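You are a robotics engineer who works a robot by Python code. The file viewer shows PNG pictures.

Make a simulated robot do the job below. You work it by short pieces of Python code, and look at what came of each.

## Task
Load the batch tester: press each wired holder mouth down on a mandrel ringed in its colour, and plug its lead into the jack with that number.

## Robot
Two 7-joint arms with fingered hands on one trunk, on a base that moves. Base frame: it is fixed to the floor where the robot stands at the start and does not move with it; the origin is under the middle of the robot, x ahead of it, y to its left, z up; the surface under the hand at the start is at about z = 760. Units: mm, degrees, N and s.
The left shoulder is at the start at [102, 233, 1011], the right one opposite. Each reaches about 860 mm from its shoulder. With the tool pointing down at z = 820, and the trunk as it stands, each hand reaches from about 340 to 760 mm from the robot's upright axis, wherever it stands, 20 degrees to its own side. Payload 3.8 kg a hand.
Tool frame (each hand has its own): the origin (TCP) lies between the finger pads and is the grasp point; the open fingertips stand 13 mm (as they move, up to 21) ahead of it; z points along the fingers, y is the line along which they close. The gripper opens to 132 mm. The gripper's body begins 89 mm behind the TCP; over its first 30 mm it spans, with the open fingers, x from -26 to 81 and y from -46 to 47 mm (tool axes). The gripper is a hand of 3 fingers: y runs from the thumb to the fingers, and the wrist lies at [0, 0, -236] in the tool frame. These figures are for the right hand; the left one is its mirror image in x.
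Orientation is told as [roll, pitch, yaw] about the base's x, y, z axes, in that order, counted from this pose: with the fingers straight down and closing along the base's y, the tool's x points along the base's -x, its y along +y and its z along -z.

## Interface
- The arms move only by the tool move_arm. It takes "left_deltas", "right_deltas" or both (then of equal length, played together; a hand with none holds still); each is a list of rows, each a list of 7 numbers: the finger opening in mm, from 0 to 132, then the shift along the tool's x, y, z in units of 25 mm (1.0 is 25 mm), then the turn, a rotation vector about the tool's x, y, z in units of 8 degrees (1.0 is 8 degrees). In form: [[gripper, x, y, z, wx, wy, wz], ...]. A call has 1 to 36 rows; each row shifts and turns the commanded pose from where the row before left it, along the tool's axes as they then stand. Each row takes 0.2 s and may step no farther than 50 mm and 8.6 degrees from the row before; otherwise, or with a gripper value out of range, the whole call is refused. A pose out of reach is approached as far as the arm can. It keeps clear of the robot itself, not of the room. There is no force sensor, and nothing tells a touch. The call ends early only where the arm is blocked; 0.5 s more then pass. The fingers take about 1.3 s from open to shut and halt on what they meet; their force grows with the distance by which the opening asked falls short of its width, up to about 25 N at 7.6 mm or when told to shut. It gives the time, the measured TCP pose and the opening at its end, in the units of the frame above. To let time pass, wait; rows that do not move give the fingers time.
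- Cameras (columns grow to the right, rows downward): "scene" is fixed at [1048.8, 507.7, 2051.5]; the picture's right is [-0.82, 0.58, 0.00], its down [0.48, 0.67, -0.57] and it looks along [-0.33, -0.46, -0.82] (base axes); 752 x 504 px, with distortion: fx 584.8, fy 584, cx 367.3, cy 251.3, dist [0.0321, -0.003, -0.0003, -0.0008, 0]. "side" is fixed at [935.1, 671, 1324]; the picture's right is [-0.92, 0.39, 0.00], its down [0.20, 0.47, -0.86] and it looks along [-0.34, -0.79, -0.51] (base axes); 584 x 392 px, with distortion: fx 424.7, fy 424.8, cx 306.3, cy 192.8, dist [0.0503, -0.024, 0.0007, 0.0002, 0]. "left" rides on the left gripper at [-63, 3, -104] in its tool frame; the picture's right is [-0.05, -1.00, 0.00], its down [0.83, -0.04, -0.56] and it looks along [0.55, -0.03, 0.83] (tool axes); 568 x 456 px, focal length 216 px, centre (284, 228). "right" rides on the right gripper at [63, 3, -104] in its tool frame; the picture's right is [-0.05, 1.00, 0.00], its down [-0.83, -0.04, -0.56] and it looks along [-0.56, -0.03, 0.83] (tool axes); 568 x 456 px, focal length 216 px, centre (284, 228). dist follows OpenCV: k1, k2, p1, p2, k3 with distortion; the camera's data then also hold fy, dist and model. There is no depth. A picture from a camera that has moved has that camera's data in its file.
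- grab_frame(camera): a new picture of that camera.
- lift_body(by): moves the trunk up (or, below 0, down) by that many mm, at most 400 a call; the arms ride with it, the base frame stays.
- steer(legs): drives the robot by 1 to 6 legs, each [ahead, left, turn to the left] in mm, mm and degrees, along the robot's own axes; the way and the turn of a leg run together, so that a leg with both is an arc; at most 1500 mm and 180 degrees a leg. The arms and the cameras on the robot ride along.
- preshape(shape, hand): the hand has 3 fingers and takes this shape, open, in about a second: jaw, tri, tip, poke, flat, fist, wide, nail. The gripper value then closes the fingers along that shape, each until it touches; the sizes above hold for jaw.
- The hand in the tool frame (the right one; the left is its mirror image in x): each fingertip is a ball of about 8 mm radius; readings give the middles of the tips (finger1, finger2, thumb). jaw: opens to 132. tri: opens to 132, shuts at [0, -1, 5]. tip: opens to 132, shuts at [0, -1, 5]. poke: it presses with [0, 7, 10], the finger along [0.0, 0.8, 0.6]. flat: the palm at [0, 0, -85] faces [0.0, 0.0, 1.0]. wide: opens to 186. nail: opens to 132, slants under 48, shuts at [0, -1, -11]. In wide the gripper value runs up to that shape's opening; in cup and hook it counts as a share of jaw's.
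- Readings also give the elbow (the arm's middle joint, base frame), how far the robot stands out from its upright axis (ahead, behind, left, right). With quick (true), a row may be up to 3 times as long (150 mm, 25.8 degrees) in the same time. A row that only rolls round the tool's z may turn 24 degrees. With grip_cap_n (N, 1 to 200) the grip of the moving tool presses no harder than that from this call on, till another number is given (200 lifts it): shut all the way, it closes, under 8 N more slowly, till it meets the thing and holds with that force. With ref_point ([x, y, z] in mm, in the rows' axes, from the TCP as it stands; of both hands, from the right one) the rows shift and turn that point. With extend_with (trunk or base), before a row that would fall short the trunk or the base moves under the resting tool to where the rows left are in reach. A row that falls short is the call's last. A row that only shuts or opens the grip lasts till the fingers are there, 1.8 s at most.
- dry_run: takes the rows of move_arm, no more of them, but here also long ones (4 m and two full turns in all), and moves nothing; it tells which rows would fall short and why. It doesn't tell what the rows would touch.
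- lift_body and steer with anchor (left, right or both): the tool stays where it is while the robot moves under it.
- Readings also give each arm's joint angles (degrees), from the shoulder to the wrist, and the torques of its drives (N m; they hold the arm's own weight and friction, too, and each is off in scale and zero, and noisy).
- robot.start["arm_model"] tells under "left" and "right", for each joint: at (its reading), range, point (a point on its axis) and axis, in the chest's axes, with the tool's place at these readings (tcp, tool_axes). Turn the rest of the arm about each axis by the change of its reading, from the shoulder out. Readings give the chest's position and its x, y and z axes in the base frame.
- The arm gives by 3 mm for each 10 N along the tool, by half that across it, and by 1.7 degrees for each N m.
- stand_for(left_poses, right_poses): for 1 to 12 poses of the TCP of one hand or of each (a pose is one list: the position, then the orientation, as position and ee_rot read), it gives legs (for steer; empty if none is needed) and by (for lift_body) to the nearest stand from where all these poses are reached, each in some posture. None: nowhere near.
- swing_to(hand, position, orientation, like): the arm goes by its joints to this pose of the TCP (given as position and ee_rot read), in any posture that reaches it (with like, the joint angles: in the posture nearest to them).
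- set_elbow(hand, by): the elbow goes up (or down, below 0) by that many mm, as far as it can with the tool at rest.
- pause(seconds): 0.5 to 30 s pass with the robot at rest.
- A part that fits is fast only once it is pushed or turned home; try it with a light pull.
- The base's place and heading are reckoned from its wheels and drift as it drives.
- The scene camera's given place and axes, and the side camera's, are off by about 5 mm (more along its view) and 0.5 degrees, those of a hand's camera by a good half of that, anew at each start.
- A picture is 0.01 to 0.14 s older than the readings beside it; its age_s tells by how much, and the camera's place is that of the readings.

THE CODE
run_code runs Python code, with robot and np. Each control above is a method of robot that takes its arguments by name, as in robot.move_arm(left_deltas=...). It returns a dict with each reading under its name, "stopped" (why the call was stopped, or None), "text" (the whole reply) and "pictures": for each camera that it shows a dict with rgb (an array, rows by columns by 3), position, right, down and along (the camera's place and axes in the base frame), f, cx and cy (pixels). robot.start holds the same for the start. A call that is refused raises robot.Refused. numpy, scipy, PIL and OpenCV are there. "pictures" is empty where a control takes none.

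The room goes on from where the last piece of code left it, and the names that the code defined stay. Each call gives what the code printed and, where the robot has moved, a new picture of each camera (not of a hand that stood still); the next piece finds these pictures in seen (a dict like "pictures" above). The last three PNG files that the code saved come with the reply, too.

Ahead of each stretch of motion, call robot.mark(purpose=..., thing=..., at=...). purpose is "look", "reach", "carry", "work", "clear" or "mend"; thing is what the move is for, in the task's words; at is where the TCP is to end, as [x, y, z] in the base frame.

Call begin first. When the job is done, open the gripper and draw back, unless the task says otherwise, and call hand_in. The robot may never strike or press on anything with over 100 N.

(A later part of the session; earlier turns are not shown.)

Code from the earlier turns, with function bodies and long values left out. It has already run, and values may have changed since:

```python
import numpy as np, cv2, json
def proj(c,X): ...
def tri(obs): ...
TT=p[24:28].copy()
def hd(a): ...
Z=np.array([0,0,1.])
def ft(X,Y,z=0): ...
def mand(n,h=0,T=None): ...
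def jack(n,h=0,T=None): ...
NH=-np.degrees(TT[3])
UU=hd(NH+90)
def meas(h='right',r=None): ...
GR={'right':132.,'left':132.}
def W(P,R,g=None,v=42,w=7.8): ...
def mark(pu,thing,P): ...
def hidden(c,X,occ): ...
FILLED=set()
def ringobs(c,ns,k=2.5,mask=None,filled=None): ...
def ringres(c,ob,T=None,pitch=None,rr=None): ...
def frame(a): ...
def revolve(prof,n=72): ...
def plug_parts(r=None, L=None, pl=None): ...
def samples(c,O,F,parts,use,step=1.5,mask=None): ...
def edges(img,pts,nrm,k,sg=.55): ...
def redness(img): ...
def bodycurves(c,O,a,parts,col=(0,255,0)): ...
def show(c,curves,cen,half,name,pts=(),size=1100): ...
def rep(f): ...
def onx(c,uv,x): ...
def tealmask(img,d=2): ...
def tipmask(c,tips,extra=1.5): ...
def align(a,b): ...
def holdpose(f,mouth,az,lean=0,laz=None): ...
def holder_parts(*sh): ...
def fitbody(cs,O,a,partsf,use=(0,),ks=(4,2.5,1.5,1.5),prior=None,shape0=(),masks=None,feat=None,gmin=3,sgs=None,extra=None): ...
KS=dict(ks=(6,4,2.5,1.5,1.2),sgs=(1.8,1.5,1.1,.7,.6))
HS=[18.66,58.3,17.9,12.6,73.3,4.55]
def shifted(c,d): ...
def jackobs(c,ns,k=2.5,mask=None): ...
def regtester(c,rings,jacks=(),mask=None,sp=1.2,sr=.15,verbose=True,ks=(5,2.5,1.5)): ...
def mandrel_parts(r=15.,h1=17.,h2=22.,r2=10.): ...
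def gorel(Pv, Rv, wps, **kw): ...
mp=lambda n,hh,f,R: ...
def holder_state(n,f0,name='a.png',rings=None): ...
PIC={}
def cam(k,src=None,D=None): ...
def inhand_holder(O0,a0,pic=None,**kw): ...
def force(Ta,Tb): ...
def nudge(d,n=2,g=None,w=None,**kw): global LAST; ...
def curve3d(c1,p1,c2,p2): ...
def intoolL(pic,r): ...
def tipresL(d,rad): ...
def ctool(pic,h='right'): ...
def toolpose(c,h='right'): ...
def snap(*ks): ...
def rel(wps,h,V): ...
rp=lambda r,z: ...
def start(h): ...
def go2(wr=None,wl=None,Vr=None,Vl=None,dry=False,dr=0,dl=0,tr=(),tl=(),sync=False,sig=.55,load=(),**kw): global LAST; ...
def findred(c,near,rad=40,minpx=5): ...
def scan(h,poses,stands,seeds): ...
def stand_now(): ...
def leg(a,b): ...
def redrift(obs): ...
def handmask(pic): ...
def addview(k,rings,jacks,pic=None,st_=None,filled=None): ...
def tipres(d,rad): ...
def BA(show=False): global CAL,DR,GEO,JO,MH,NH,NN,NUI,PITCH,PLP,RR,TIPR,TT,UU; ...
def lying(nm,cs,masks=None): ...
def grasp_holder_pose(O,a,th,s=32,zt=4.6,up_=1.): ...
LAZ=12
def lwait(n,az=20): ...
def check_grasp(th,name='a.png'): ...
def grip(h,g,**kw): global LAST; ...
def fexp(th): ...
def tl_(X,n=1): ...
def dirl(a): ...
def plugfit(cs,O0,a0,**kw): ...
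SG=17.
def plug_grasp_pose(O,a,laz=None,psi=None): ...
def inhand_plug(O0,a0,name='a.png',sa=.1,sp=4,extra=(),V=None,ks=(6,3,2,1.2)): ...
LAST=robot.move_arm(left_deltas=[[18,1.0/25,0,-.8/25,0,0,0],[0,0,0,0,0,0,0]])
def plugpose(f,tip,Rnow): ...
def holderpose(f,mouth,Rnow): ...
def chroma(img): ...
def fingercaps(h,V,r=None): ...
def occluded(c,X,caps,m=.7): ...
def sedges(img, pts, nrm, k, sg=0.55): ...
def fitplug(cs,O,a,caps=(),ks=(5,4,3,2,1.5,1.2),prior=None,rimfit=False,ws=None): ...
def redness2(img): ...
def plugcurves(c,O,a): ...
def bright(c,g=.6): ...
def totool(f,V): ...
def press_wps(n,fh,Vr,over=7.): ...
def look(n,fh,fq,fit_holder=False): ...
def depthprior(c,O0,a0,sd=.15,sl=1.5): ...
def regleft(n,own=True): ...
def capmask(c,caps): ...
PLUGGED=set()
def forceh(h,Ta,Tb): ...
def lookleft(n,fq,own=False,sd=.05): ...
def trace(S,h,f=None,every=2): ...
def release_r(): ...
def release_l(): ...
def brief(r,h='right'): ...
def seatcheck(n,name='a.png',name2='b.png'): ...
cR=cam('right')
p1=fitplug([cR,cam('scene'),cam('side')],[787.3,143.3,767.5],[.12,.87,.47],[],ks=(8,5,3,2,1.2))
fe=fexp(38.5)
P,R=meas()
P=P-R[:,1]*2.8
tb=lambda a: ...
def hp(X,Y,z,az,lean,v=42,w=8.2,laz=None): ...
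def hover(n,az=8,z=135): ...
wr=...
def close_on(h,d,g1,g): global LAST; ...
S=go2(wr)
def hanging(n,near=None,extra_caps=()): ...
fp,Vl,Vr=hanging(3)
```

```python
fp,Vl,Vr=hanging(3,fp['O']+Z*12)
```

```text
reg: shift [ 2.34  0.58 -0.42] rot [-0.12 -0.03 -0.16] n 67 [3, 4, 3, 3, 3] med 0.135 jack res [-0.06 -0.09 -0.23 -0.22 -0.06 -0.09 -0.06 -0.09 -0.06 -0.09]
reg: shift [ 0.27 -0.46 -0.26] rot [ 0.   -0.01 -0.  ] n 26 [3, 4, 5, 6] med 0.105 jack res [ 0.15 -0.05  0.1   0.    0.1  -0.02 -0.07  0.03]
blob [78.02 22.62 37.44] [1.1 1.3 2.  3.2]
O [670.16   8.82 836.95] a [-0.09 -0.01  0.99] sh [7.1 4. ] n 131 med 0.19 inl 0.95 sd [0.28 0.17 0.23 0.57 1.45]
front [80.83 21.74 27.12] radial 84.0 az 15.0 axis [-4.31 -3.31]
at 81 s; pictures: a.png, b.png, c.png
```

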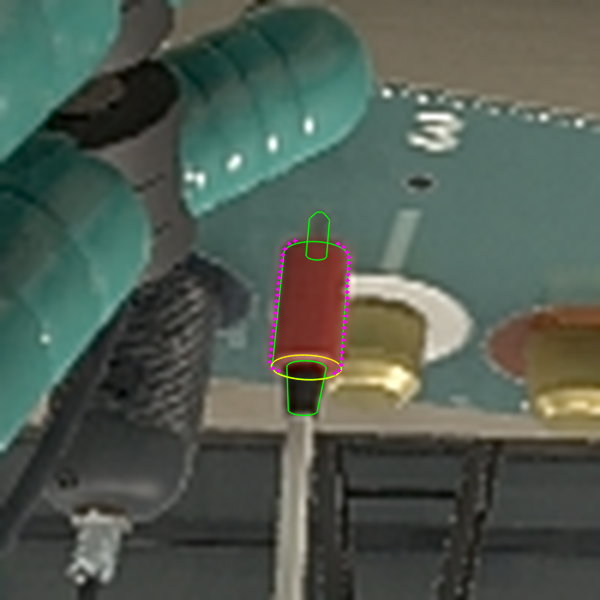

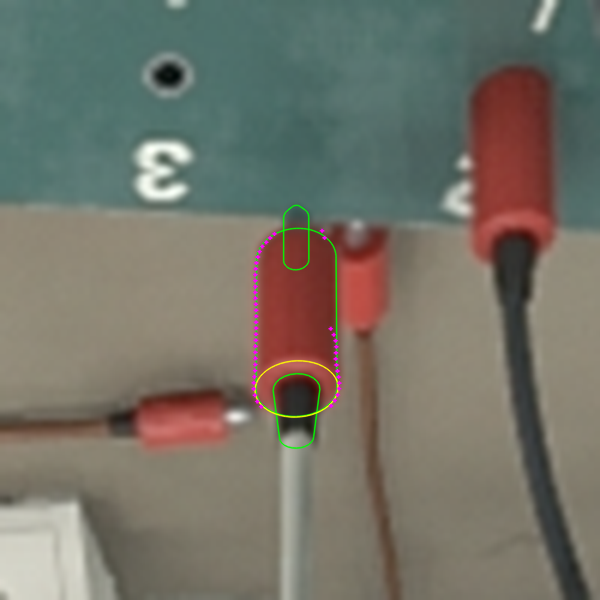

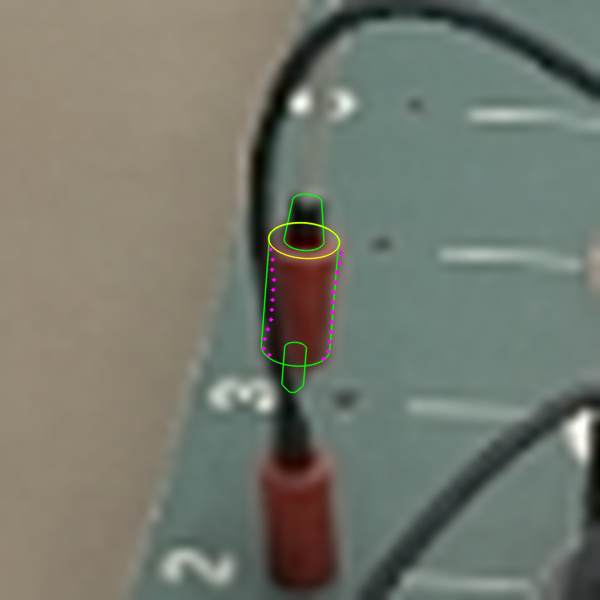

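```python
snap()
from PIL import Image
for k,nm in (('side','a.png'),('scene','b.png'),('left','c.png')):
    im=Image.fromarray(PIC[k]['rgb']); im.resize((im.width*2,im.height*2),Image.LANCZOS).save(nm)
```

```text
at 81 s; pictures: a.png, b.png, c.png
```

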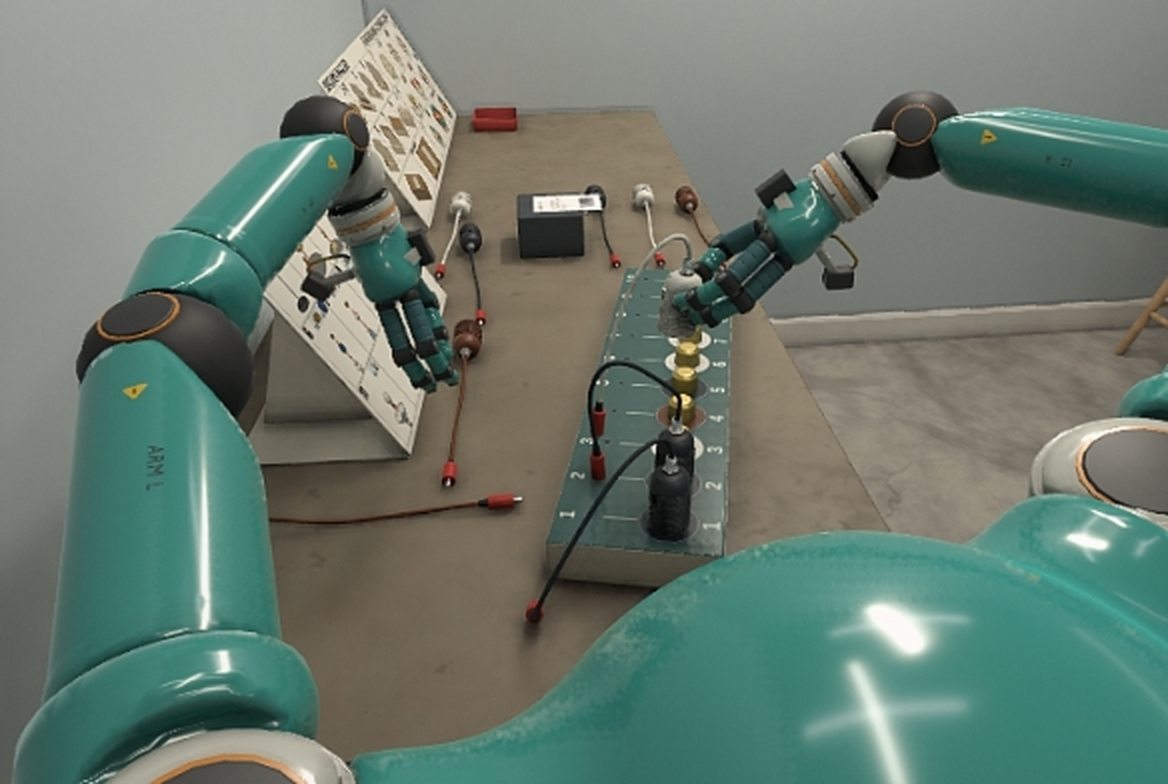

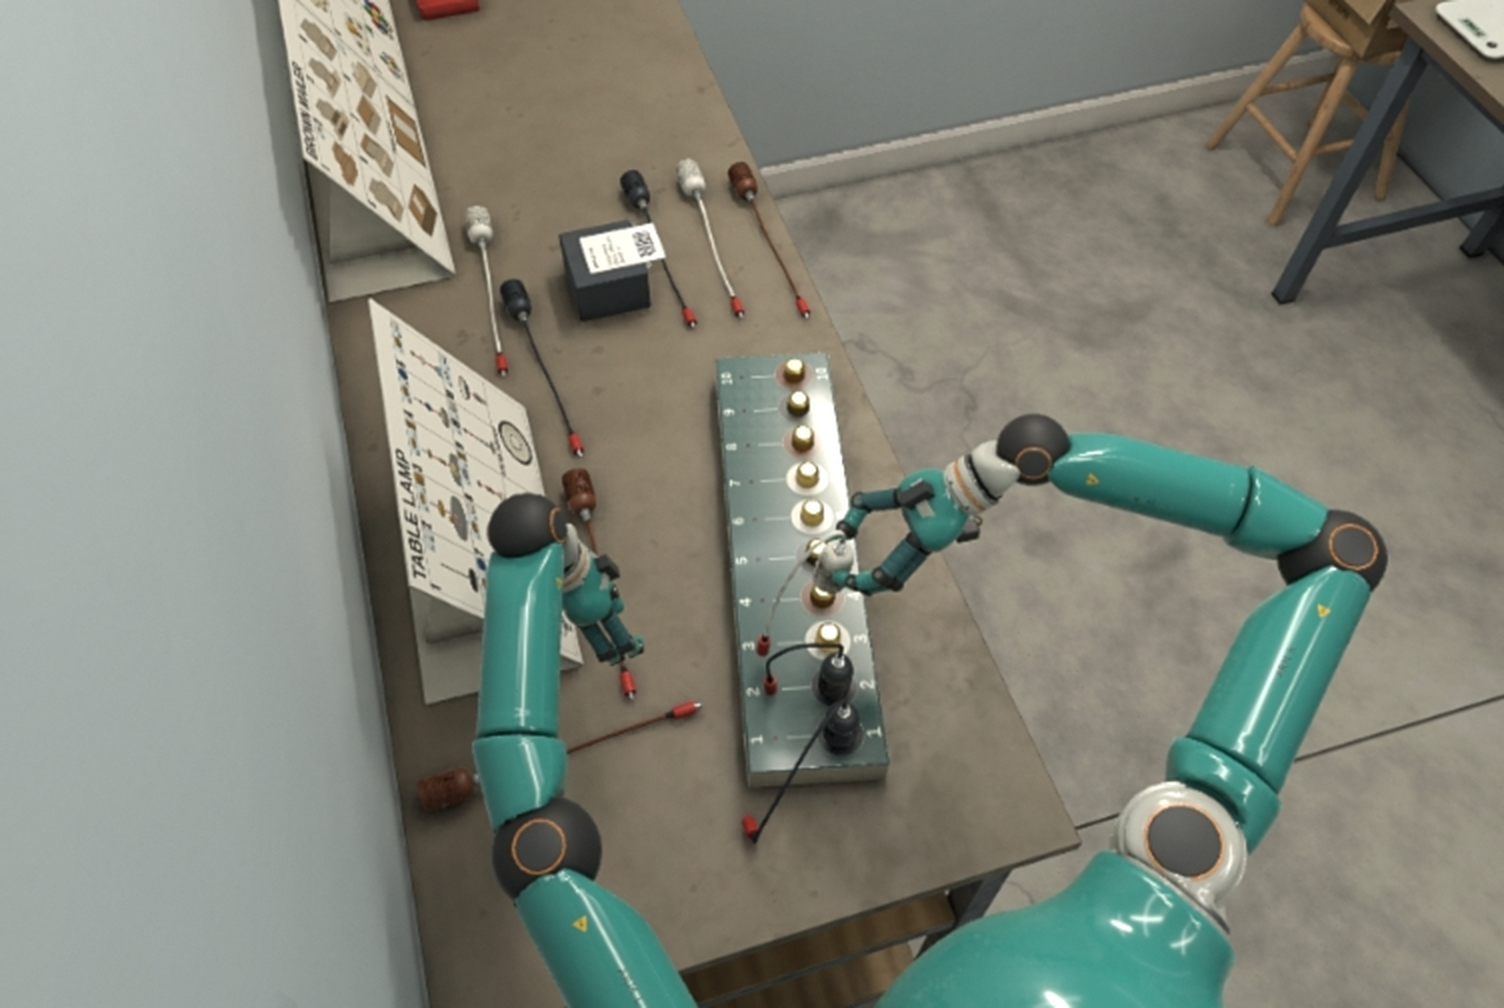

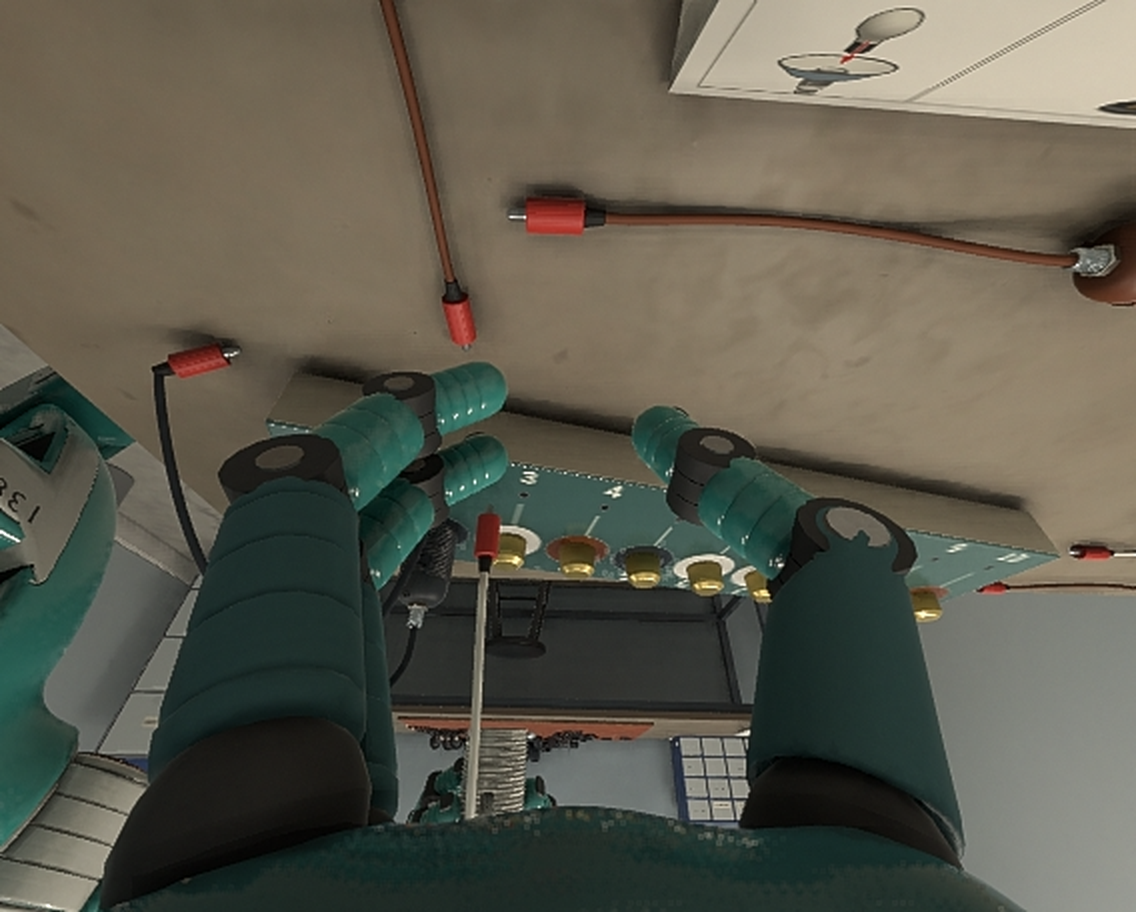

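```python
fp,Vl,Vr=hanging(3)
Pg,Rg=plug_grasp_pose(fp['O'],fp['a'])
print(tl_(Pg,3), tl_(meas('left')[0],3), LAST['left_fingertips'], GR)
def segd(A,B,C,D):
    t=np.linspace(0,1,15)[:,None]; X=A+t*(B-A); Y=C+t*(D-C); return np.linalg.norm(X[:,None]-Y[None],axis=2).min()
def capsat(h,V,g):
    y=g/2+8.3; return fingercaps(h,V,{h+'_fingertips':[[12,y,5],[-12,y,5],[0,-y-1,4]]})
def obst(skip=()):
    o=[]
    for k in FILLED:
        if k not in skip: o+=[('H%d'%k,mand(k,10),mand(k,45),19.),('N%d'%k,mand(k,58),mand(k,72),6.)]
    for k in PLUGGED:
        if k not in skip: o+=[('P%d'%k,jack(k,4),jack(k,21),7.8),('S%d'%k,jack(k,25),jack(k,34),4.)]
    for k in range(1,11):
        if k not in FILLED and k not in skip: o+=[('M%d'%k,mand(k,0),mand(k,9),15.5)]
    return o
def clear(h,V,g,skip=()):
    cs=capsat(h,V,g); r=sorted((round(segd(A,B,C,D)-r1-r2,1),nm,i) for i,(A,B,r1) in enumerate(cs) for nm,C,D,r2 in obst(skip))
    return r[:2],'panel',round(min(min(A[2],B[2])-r1 for A,B,r1 in cs)-TT[2],1)
for g in (28,32,36): print(g,clear('left',(Pg,Rg),g))
```

```text
reg: shift [ 2.3   0.59 -0.37] rot [-0.13 -0.03 -0.16] n 67 [3, 4, 3, 3, 3] med 0.145 jack res [-0.06 -0.08 -0.23 -0.24 -0.06 -0.08 -0.06 -0.08 -0.06 -0.08]
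reg: shift [ 0.26 -0.47 -0.27] rot [ 0.   -0.02  0.  ] n 26 [3, 4, 5, 6] med 0.1 jack res [ 0.14 -0.04  0.1   0.    0.1  -0.02 -0.07  0.04]
blob [77.79 22.58 37.49] [1.1 1.3 1.7 3.3]
O [670.06   8.85 836.92] a [-0.09 -0.01  1.  ] sh [7.1 4. ] n 131 med 0.22 inl 0.96 sd [0.3  0.17 0.23 0.58 1.48]
front [80.73 21.72 27.1 ] radial 84.0 az 15.0 axis [-3.89 -3.16]
[81.12 19.94 47.76] [241.99  10.65  88.87] [[-11.7, 25.8, 5.5], [12.5, 26.4, 5.3], [-0.2, -26.7, 3.5]] {'right': 20, 'left': 36}
28 ([(np.float64(8.0), 'S2', 4), (np.float64(11.0), 'P2', 4)], 'panel', np.float64(31.3))
32 ([(np.float64(6.4), 'S2', 4), (np.float64(9.8), 'P2', 4)], 'panel', np.float64(31.4))
36 ([(np.float64(4.8), 'S2', 4), (np.float64(8.7), 'P2', 4)], 'panel', np.float64(31.5))
at 81 s; pictures: a.png, b.png, c.png
```

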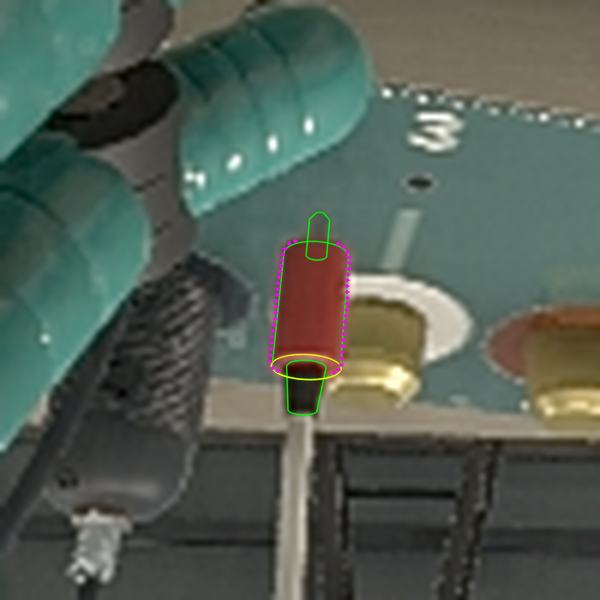

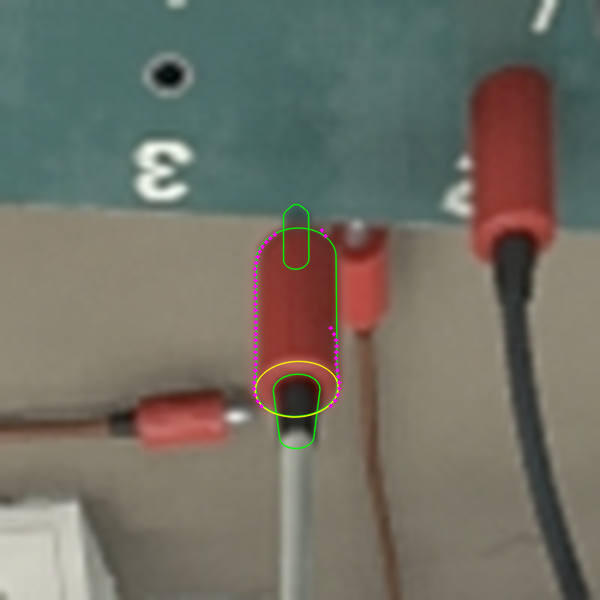

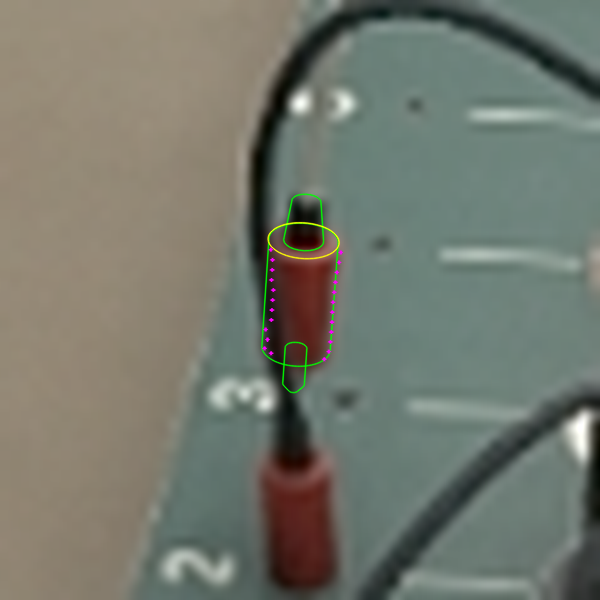

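```python
wl=[W(Pg+hd(NH+LAZ)*22+Z*8,Rg,31,v=24,w=5),W(Pg,Rg,30,v=11)]
S=go2(wl=wl,Vl=Vl,dry=True); trace(S,'left',every=3)
if S['ok']:
    mark('reach','plug of the white holder',Pg); go2(wl=wl,Vl=Vl)
    snap(); cl=regleft(3); Vl=toolpose(cl,'left'); caps=fingercaps('left',Vl)
    f=fitplug([cl],fp['O'],fp['a'],caps,prior=depthprior(cl,fp['O'],fp['a'],.5,2.5)); rep(f); g=totool(f,Vl); print('G',g['O']+SG*g['a'],g['a'],LAST['left_fingertips'])
    show(bright(cl),plugcurves(cl,f['O'],f['a']),f['O']+Z*10,70,'a.png',pts=f['E'][0],size=840)
```

```text
10 rows ['every row is in reach']
0 tcp [785. 166. 897.] wrist [ 858.  163. 1121.] elbow [ 915.  451. 1062.] [129  33 -69  41 -73  96  19] 0.0
3 tcp [723. 187. 881.] wrist [ 799.  180. 1104.] elbow [ 917.  450. 1054.] [127  33 -70  53 -71  92  30] 0.0
6 tcp [660. 208. 865.] wrist [ 739.  197. 1087.] elbow [ 902.  445. 1046.] [127  29 -71  60 -71  87  39] 0.0
9 tcp [636. 209. 856.] wrist [ 715.  199. 1078.] elbow [ 888.  440. 1044.] [127  27 -72  60 -71  85  41] 0.0
t 83.5 P [669.1   7.6 858.2] grip 29.9 q [126  26 -69  60 -73  87  42] stopped None
   elbow(tf) [ 886.  441. 1037.]
   left rows 10 off [0.  0.1 1.7] [-0.31  0.13 -0.3 ]
reg: shift [ 1.05 -0.06 -0.97] rot [ 0.04 -0.11 -0.03] n 36 [3, 4, 5, 6, 3, 3, 3] med 0.06 jack res [-0.01 -0.04 -0.24 -0.09 -0.22  0.    0.03 -0.16 -0.01 -0.04 -0.01 -0.04 -0.01 -0.04]
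O [670.88   7.13 837.87] a [-0.1  -0.    0.99] sh [7.1 4. ] n 145 med 0.24 inl 1.0 sd [0.21 0.09 0.23 0.22 0.34]
G [-1.71 -1.07  3.83] [ 0.42  0.   -0.91] [[-12.1, 22.7, 4.7], [11.8, 23.8, 5.4], [-0.1, -24.1, 4.3]]
at 83 s; pictures: scene, left, side, a.png
```

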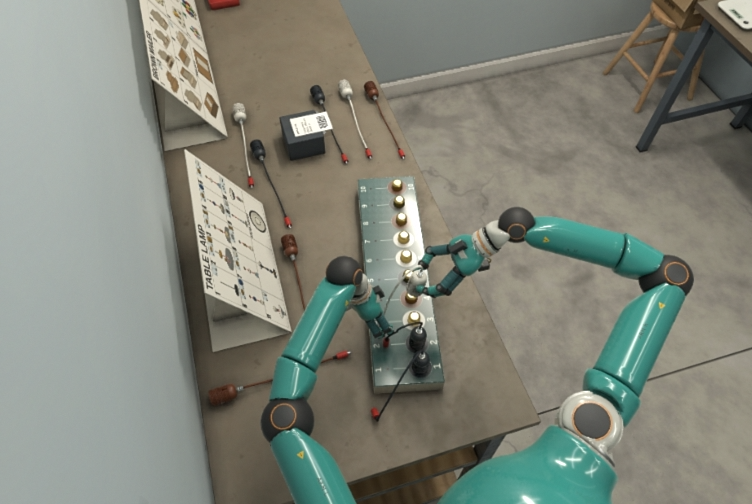

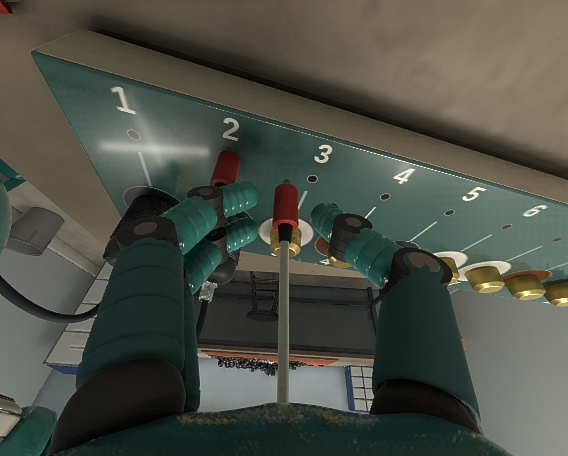

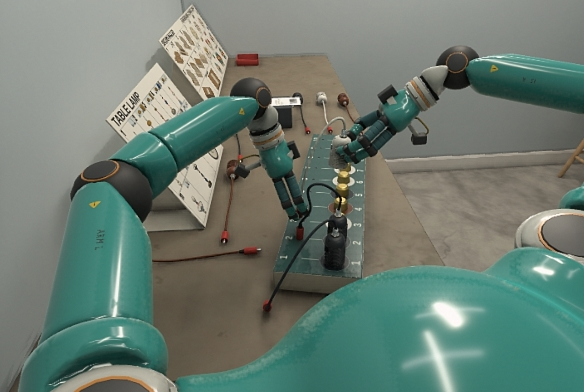

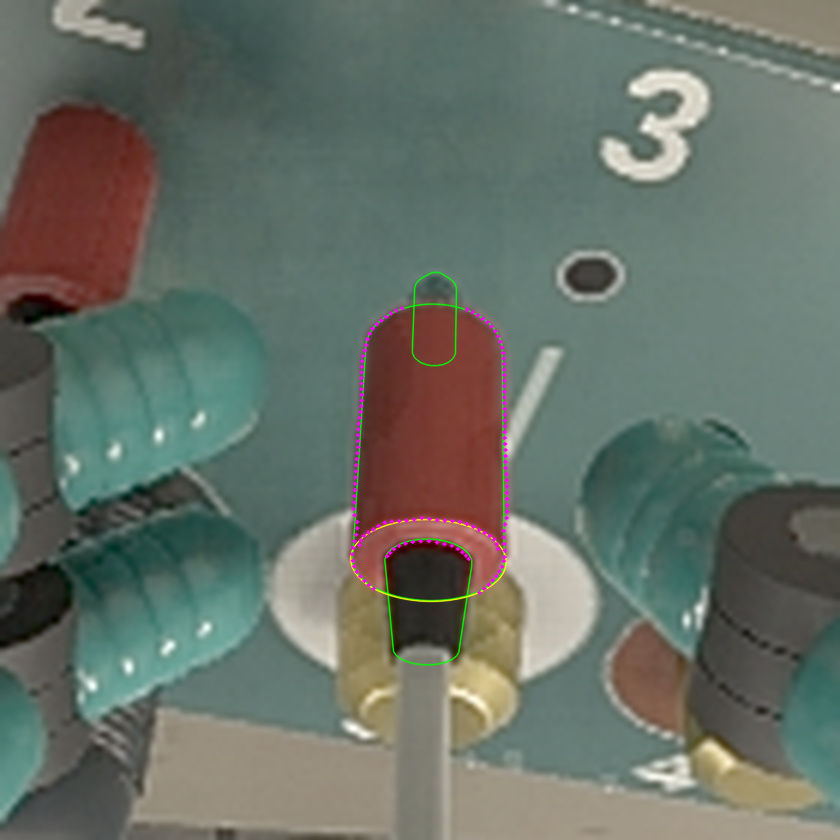

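```python
close_on('left',[-1.5,-1.6,0],22,0)
snap(); nb=[2,3,4,5,6]
cl=regleft(3); Vl=toolpose(cl,'left'); cr=cam('right'); cr=regtester(cr,nb,[3,4,5,6],mask=capmask(cr,fingercaps('right',toolpose(cr)))); Vr=toolpose(cr)
fh=inhand_holder(fe['O'],fe['a'],pic=PIC['right'],name='c.png')
Mo,Ma=Vr[0]+Vr[1]@fh['O'],Vr[1]@fh['a']
caps=fingercaps('left',Vl)+fingercaps('right',Vr)+[(Mo+Ma*12,Mo+Ma*45,19.5)]
a0=np.array([.25,.15,-.95]); a0/=np.linalg.norm(a0); O0=np.array([.5,3.5,4.5])-SG*a0; O0,a0=Vl[0]+Vl[1]@O0,Vl[1]@a0
f=fitplug([cl,cr],O0,a0,caps,prior=lambda O,a:list((O+SG*a-O0-SG*a0)/2.)); rep(f); fq=totool(f,Vl); print('G',fq['O']+SG*fq['a'],fq['a'])
for i,(c_,nm) in enumerate(((cl,'a.png'),(cr,'b.png'))): show(bright(c_),plugcurves(c_,f['O'],f['a']),f['O']+Z*10,45,nm,pts=f['E'][i],size=720)
```

```text
t 85.1 P [669.5   5.4 857.3] grip 6.7 q [126  26 -69  60 -73  87  41] stopped None
   elbow(tf) [ 888.  440. 1039.]
   [[-11.6, 4.2, 2.8], [12.1, 11.8, 5.4], [0.3, -10.4, 3.3]]
reg: shift [ 1.5  -0.04 -1.11] rot [0.06 0.04 0.09] n 30 [3, 4, 5, 6, 3, 3, 3] med 0.06 jack res [-0.   -0.04 -0.06 -0.13 -0.31 -0.07  0.01 -0.11 -0.   -0.04 -0.   -0.04 -0.   -0.04]
reg: shift [ 0.27 -0.44 -0.26] rot [ 0.   -0.02 -0.  ] n 26 [3, 4, 5, 6] med 0.1 jack res [ 0.15 -0.06  0.1   0.03  0.08 -0.04 -0.05  0.03]
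O [20.3   1.02 30.14] a [-0.72 -0.02 -0.69] sh [] n 240 med 0.4 inl 0.68 sd [0.22 0.07 0.24 0.38 0.61]
theta 43.5 G [-2.9   0.37  8.12]
O [665.22  10.58 836.49] a [0.07 0.01 1.  ] sh [7.1 4. ] n 90 med 0.15 inl 0.91 sd [0.36 0.19 0.19 0.34 1.  ]
G [3.24 3.06 5.96] [ 0.28  0.07 -0.96]
at 85 s; pictures: scene, left, side, c.png, a.png, b.png
```

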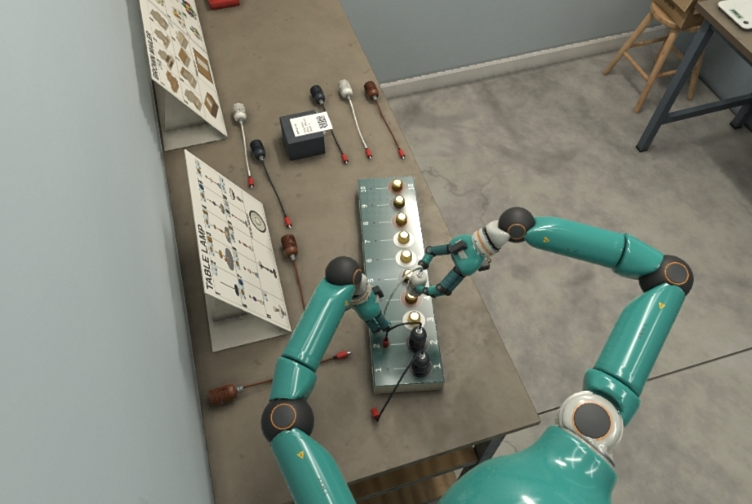

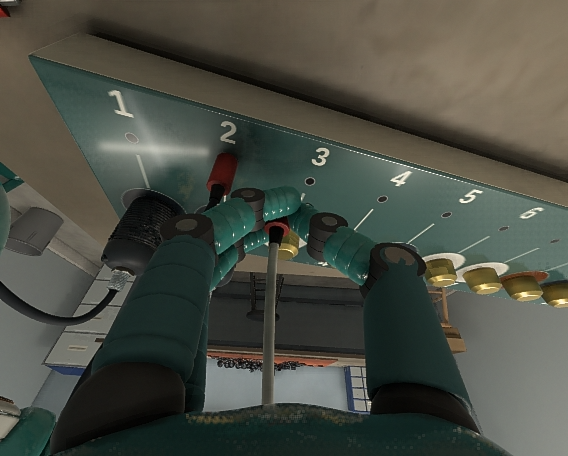

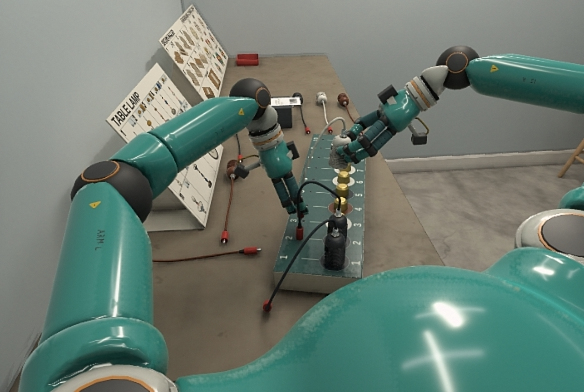

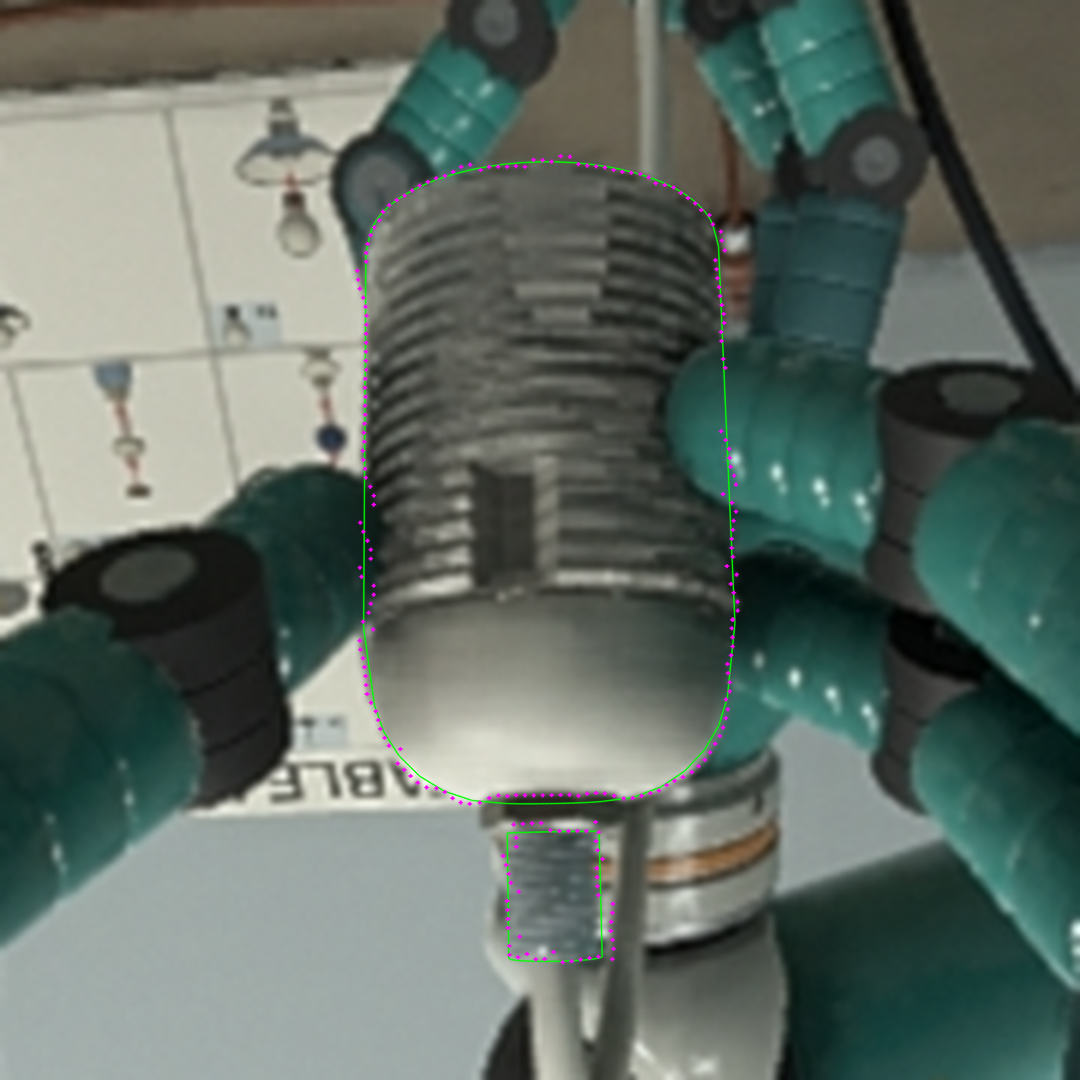

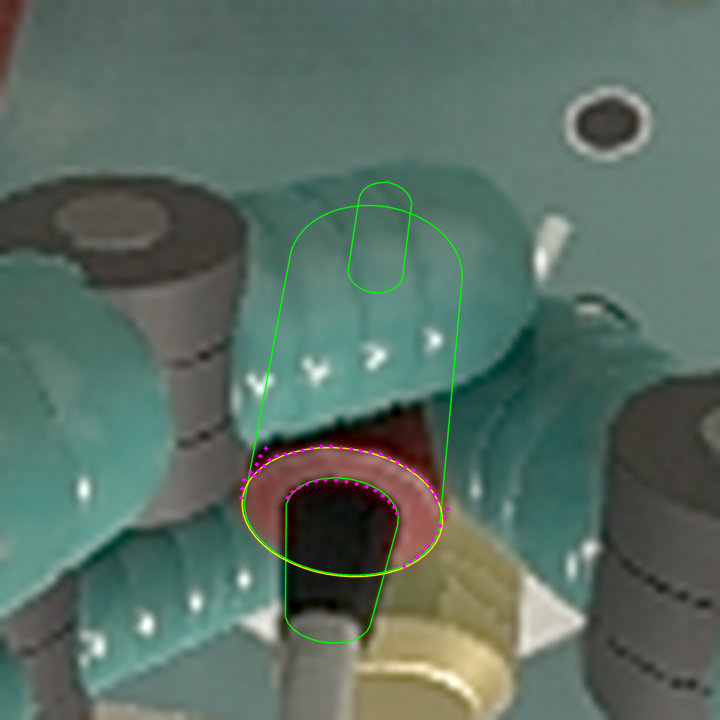

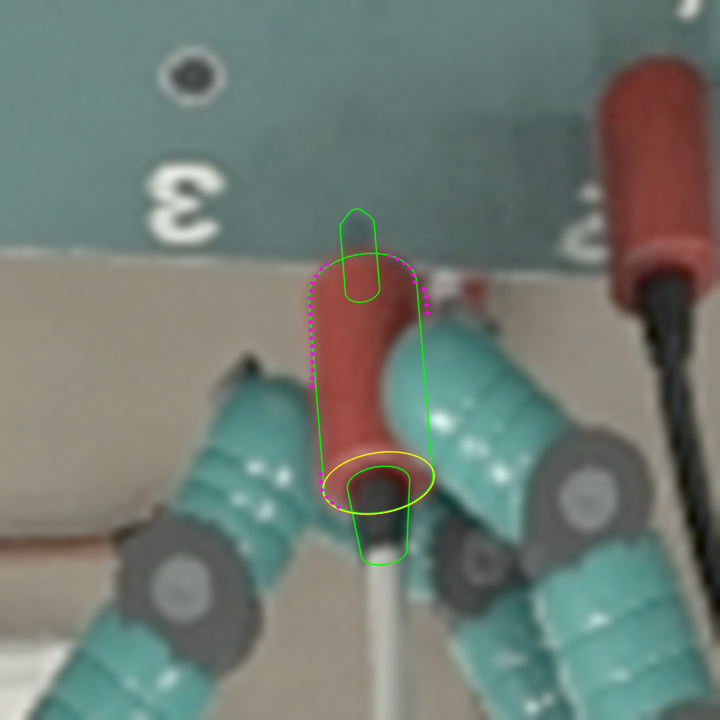

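```python
print(HS,KS,LAST['right_fingertips'],LAST['right_gripper_width'])
cs=[cr,cam('side'),cam('scene')]
ms=[capmask(cr,fingercaps('right',Vr))]+[ (lambda c_:(lambda m:m)(tealmask(c_['rgb'])))(c_) for c_ in cs[1:]]
f=fitbody(cs,Mo,Ma,holder_parts,use=(0,1),masks=[ms[0],None,None],ks=(3,2,1.5,1.2)); rep(f); g=totool(f,Vr); print('theta',np.degrees(np.arctan2(-g['a'][2],-g['a'][0])),'G',g['O']+32*g['a'],g['a'])
print('mouth',tl_(f['O'],3),np.degrees(dirl(f['a'])[:2]))
for i,(nm,hh) in enumerate((('a.png',90),('b.png',36),('c.png',24))): show(bright(cs[i],.9),bodycurves(cs[i],f['O'],f['a'],holder_parts()),f['O']+f['a']*32,hh,nm,pts=f['E'][i],size=900)
```

```text
[18.66, 58.3, 17.9, 12.6, 73.3, 4.55] {'ks': (6, 4, 2.5, 1.5, 1.2), 'sgs': (1.8, 1.5, 1.1, 0.7, 0.6)} [[12.3, 20.6, 5.2], [-12.1, 23.8, 4.3], [0.5, -22.1, 3.0]] 29.8
O [591.13  22.91 943.7 ] a [-0.12  0.02  0.99] sh [] n 299 med 0.37 inl 0.7 sd [0.21 0.12 0.07 0.16 0.44]
theta 45.17822107324747 G [-2.77  0.17  8.2 ] [-0.7  -0.03 -0.71]
mouth [  5.62  -6.31 133.88] [-6.24 -2.36]
at 85 s; pictures: a.png, b.png, c.png
```

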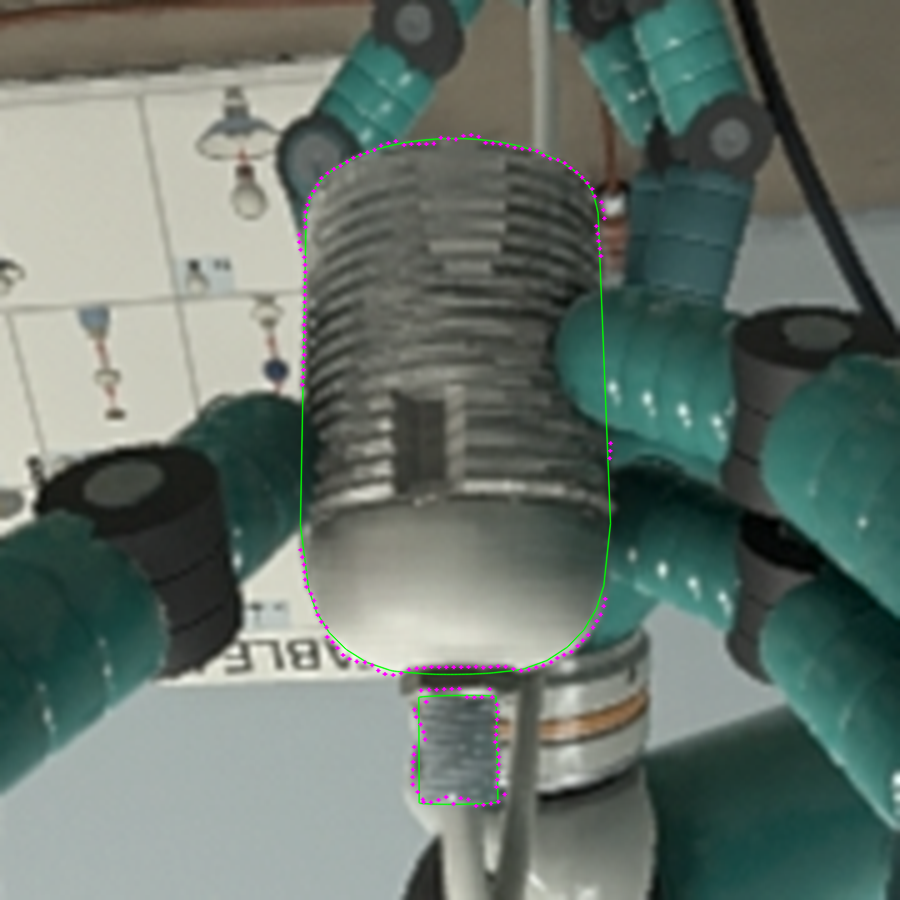

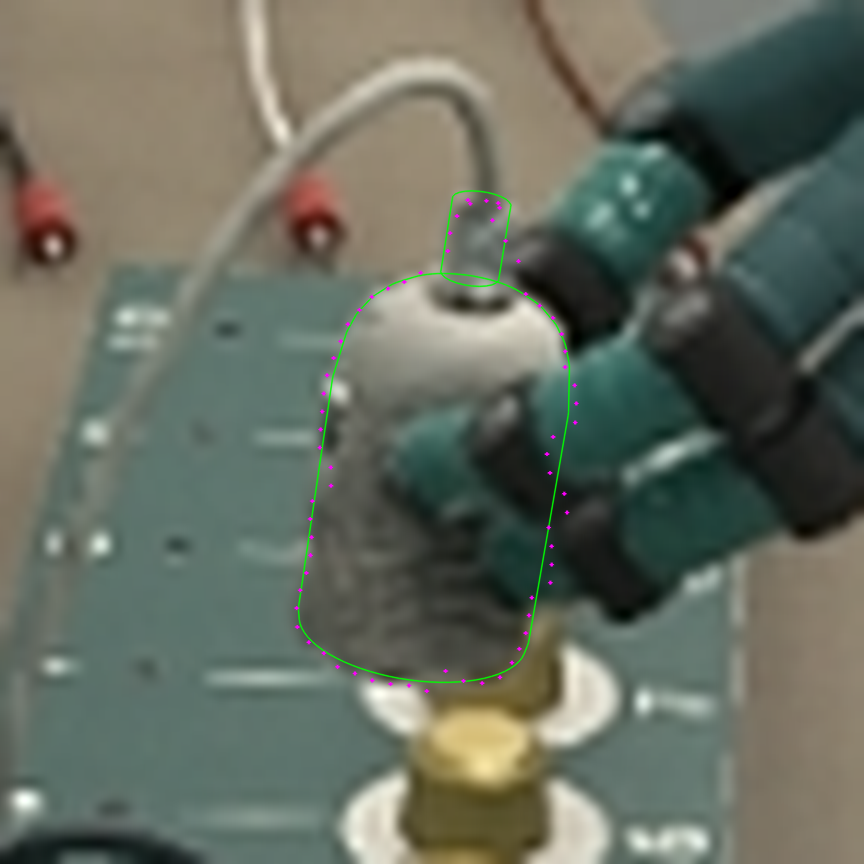

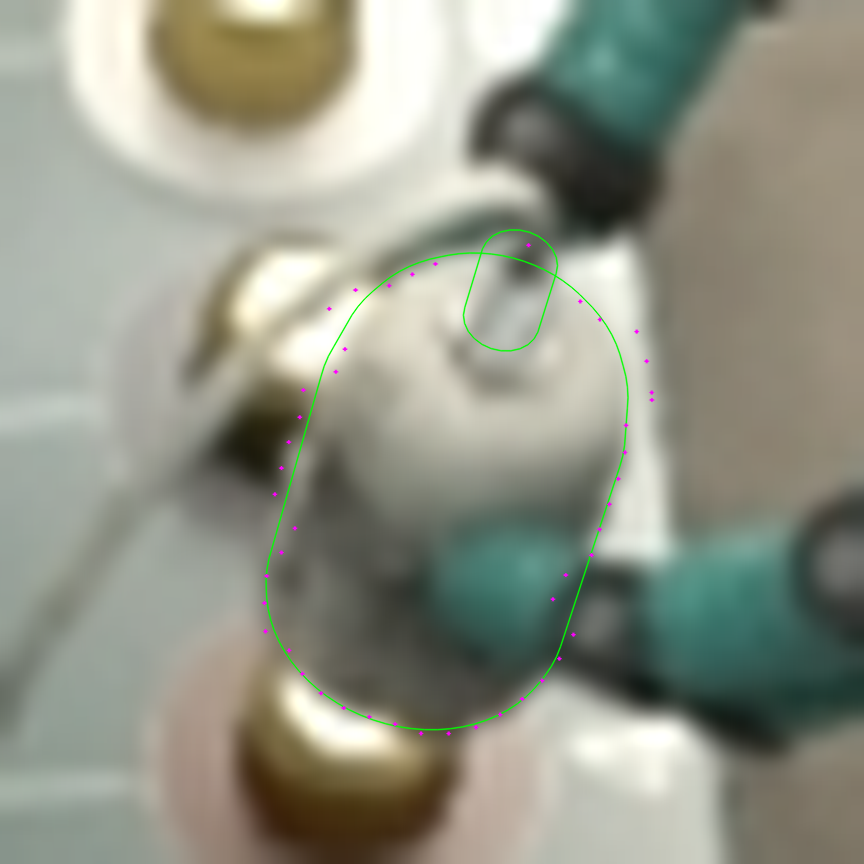

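```python
sd_=cam('side'); m2=capmask(sd_,fingercaps('right',Vr)); m2[385:]=0
for cs_,ms_ in (([cr],[ms[0]]),([cr,sd_],[ms[0],m2])):
    f=fitbody(cs_,Mo,Ma,holder_parts,use=(0,1),masks=ms_,ks=(3,2,1.5,1.2),shape0=HS,prior=(lambda O,a:list((Vr[1].T@(O+32*a-Vr[0])-np.array([-.5,.7,5.5]))/(1. if len(cs_)==1 else 5.)))); rep(f); g=totool(f,Vr); print('theta',np.degrees(np.arctan2(-g['a'][2],-g['a'][0])),'G',g['O']+32*g['a'],g['a'])
    print('mouth',tl_(f['O'],3),np.degrees(dirl(f['a'])[:2]))
for i,(nm,hh) in enumerate((('a.png',90),('b.png',36))): show(bright(cs[i],.9),bodycurves(cs[i],f['O'],f['a'],holder_parts(*f['sh'])),f['O']+f['a']*32,hh,nm,pts=f['E'][i],size=900)
```

```text
O [587.41  24.46 945.1 ] a [-0.09  0.02  1.  ] sh [18.24 55.76 16.97  8.12 70.91  5.61] n 189 med 0.25 inl 0.81 sd [0.87 0.39 0.37 0.18 0.56 0.15 0.42 0.27 0.56 0.53 0.12]
theta 43.810983141899456 G [-1.88  0.45  4.72] [-0.72 -0.02 -0.69]
mouth [  1.63  -6.87 135.28] [-4.97 -1.69]
O [590.93  22.91 943.7 ] a [-0.1   0.02  0.99] sh [18.75 57.43 17.55  8.82 72.71  5.8 ] n 236 med 0.29 inl 0.76 sd [0.3  0.16 0.15 0.19 0.55 0.07 0.17 0.22 0.56 0.23 0.13]
theta 44.36644657387586 G [-2.97  0.41  8.38] [-0.71 -0.02 -0.7 ]
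mouth [  5.44  -6.42 133.87] [-5.52 -1.69]
at 85 s; pictures: a.png, b.png
```

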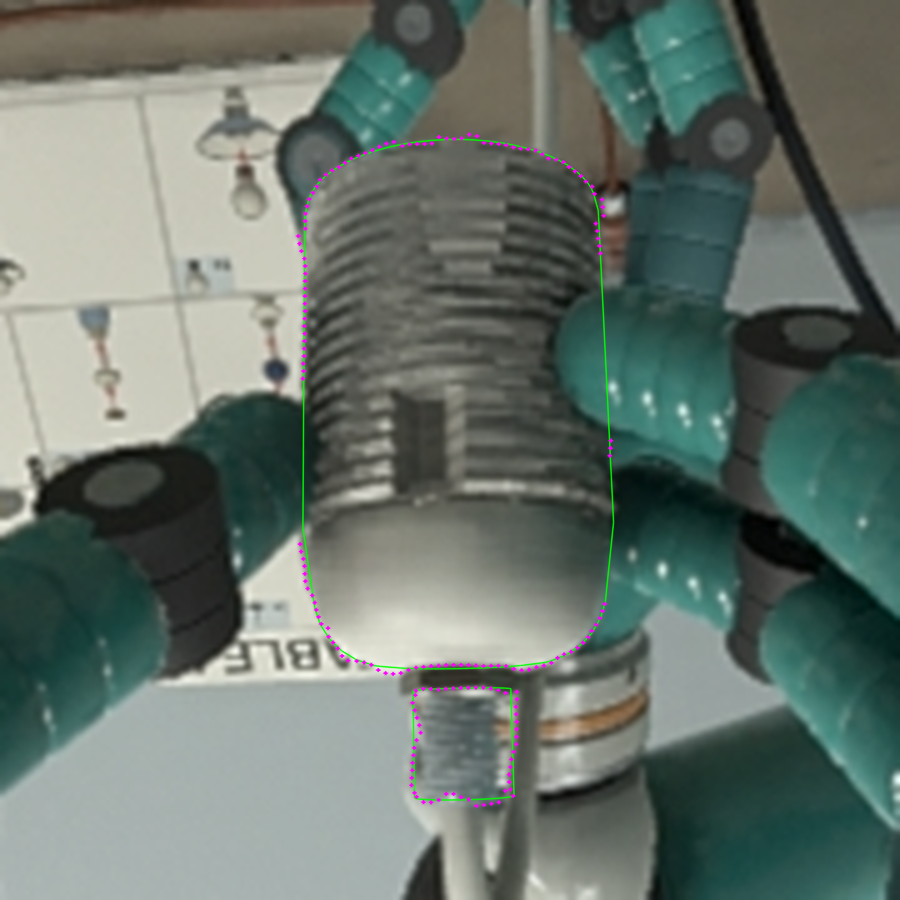

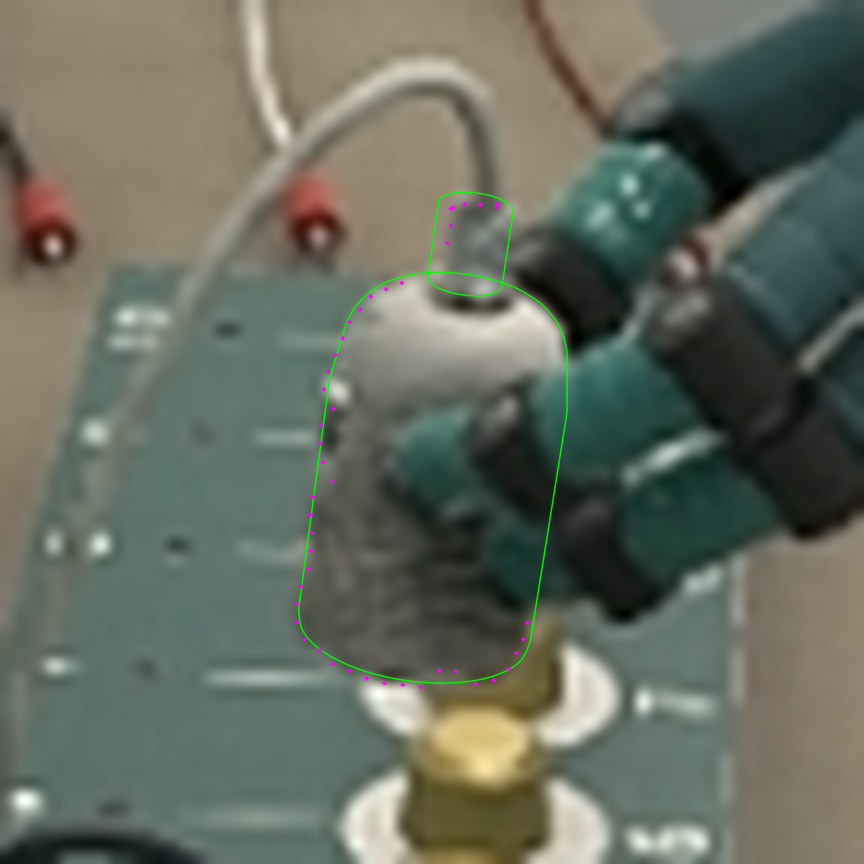

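```python
fh=totool(f,Vr)
PR_,RR_=holdpose(fh,mand(3,31),NH+35); PL_,RL_=plugpose(fq,jack(3,6),Vl[1])
print(clear('right',(PR_,RR_),30,(3,)),clear('right',(PR_-Z*31,RR_),45,(3,)),clear('left',(PL_-Z*16,RL_),28,(3,)))
wr=[W(PR_+Z*30,RR_,v=24,w=7),W(PR_,RR_,v=14)]; wl=[W(PL_+Z*8,RL_,v=8,w=2),W(PL_,RL_,v=5)]
S=go2(wr,wl,Vr,Vl,dry=True,sync=True)
if S['ok']:
    mark('carry','white holder onto mandrel 3, its plug to jack 3',PR_); go2(wr,wl,Vr,Vl,sync=True)
    snap(); fh=inhand_holder(fh['O'],fh['a'],pic=PIC['right'],name='d.png'); print(LAST['right_fingertips'],LAST['left_fingertips'])
    cl,cr,Vl,Vr,fq=look(3,fh,fq)
```

```text
([(np.float64(20.5), 'H2', 4), (np.float64(25.6), 'N2', 4)], 'panel', np.float64(45.7)) ([(np.float64(8.2), 'H2', 4), (np.float64(15.7), 'M4', 9)], 'panel', np.float64(14.5)) ([(np.float64(12.2), 'P2', 5), (np.float64(12.5), 'S2', 5)], 'panel', np.float64(6.4))
8 rows ['every row is in reach']
t 87.3 P [581.8  32.1 876.8] grip 29.0 q [114  92 -81  99 -36  63  18] stopped None
   elbow(tf) [ 166.  345. 1066.]
   right rows 8 off [0.7 2.6 0.5] [ 0.08 -0.12 -0.38]
t 87.3 P [657.4 -11.6 846.2] grip 5.4 q [128  18 -71  44 -74  90  35] stopped None
   elbow(tf) [ 838.  430. 1040.]
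   left rows 8 off [ 1.5  0.2 -0.7] [ 0.06 -0.01 -0.02]
O [18.82  1.01 30.94] a [-0.67 -0.04 -0.74] sh [] n 245 med 0.38 inl 0.74 sd [0.19 0.07 0.19 0.31 0.54]
theta 48.0 G [-2.57 -0.2   7.18]
[[12.2, 19.4, 5.0], [-11.8, 22.3, 4.9], [-0.1, -23.0, 4.4]] [[-12.5, -0.5, 1.2], [11.5, 13.1, 5.6], [-0.4, -8.3, 2.1]]
reg shifts [ 1.1  -0.29 -1.25] [ 0.06 -0.29 -0.98] 50 70
mouth [ 0.21  1.76 31.07] [-2.43 -3.28]
O [653.89  -6.63 825.59] a [-0.02  0.02  1.  ] sh [7.1 4. ] n 73 med 0.19 inl 0.85 sd [0.43 0.16 0.15 0.59 0.93]
tip-jack [1.05 0.08 5.76] axis [-1.87  0.48] tool G [2.71 3.27 5.84] a [ 0.31  0.09 -0.95] turned 1.9
at 87 s; pictures: scene, right, left, side, a.png, b.png, c.png
```

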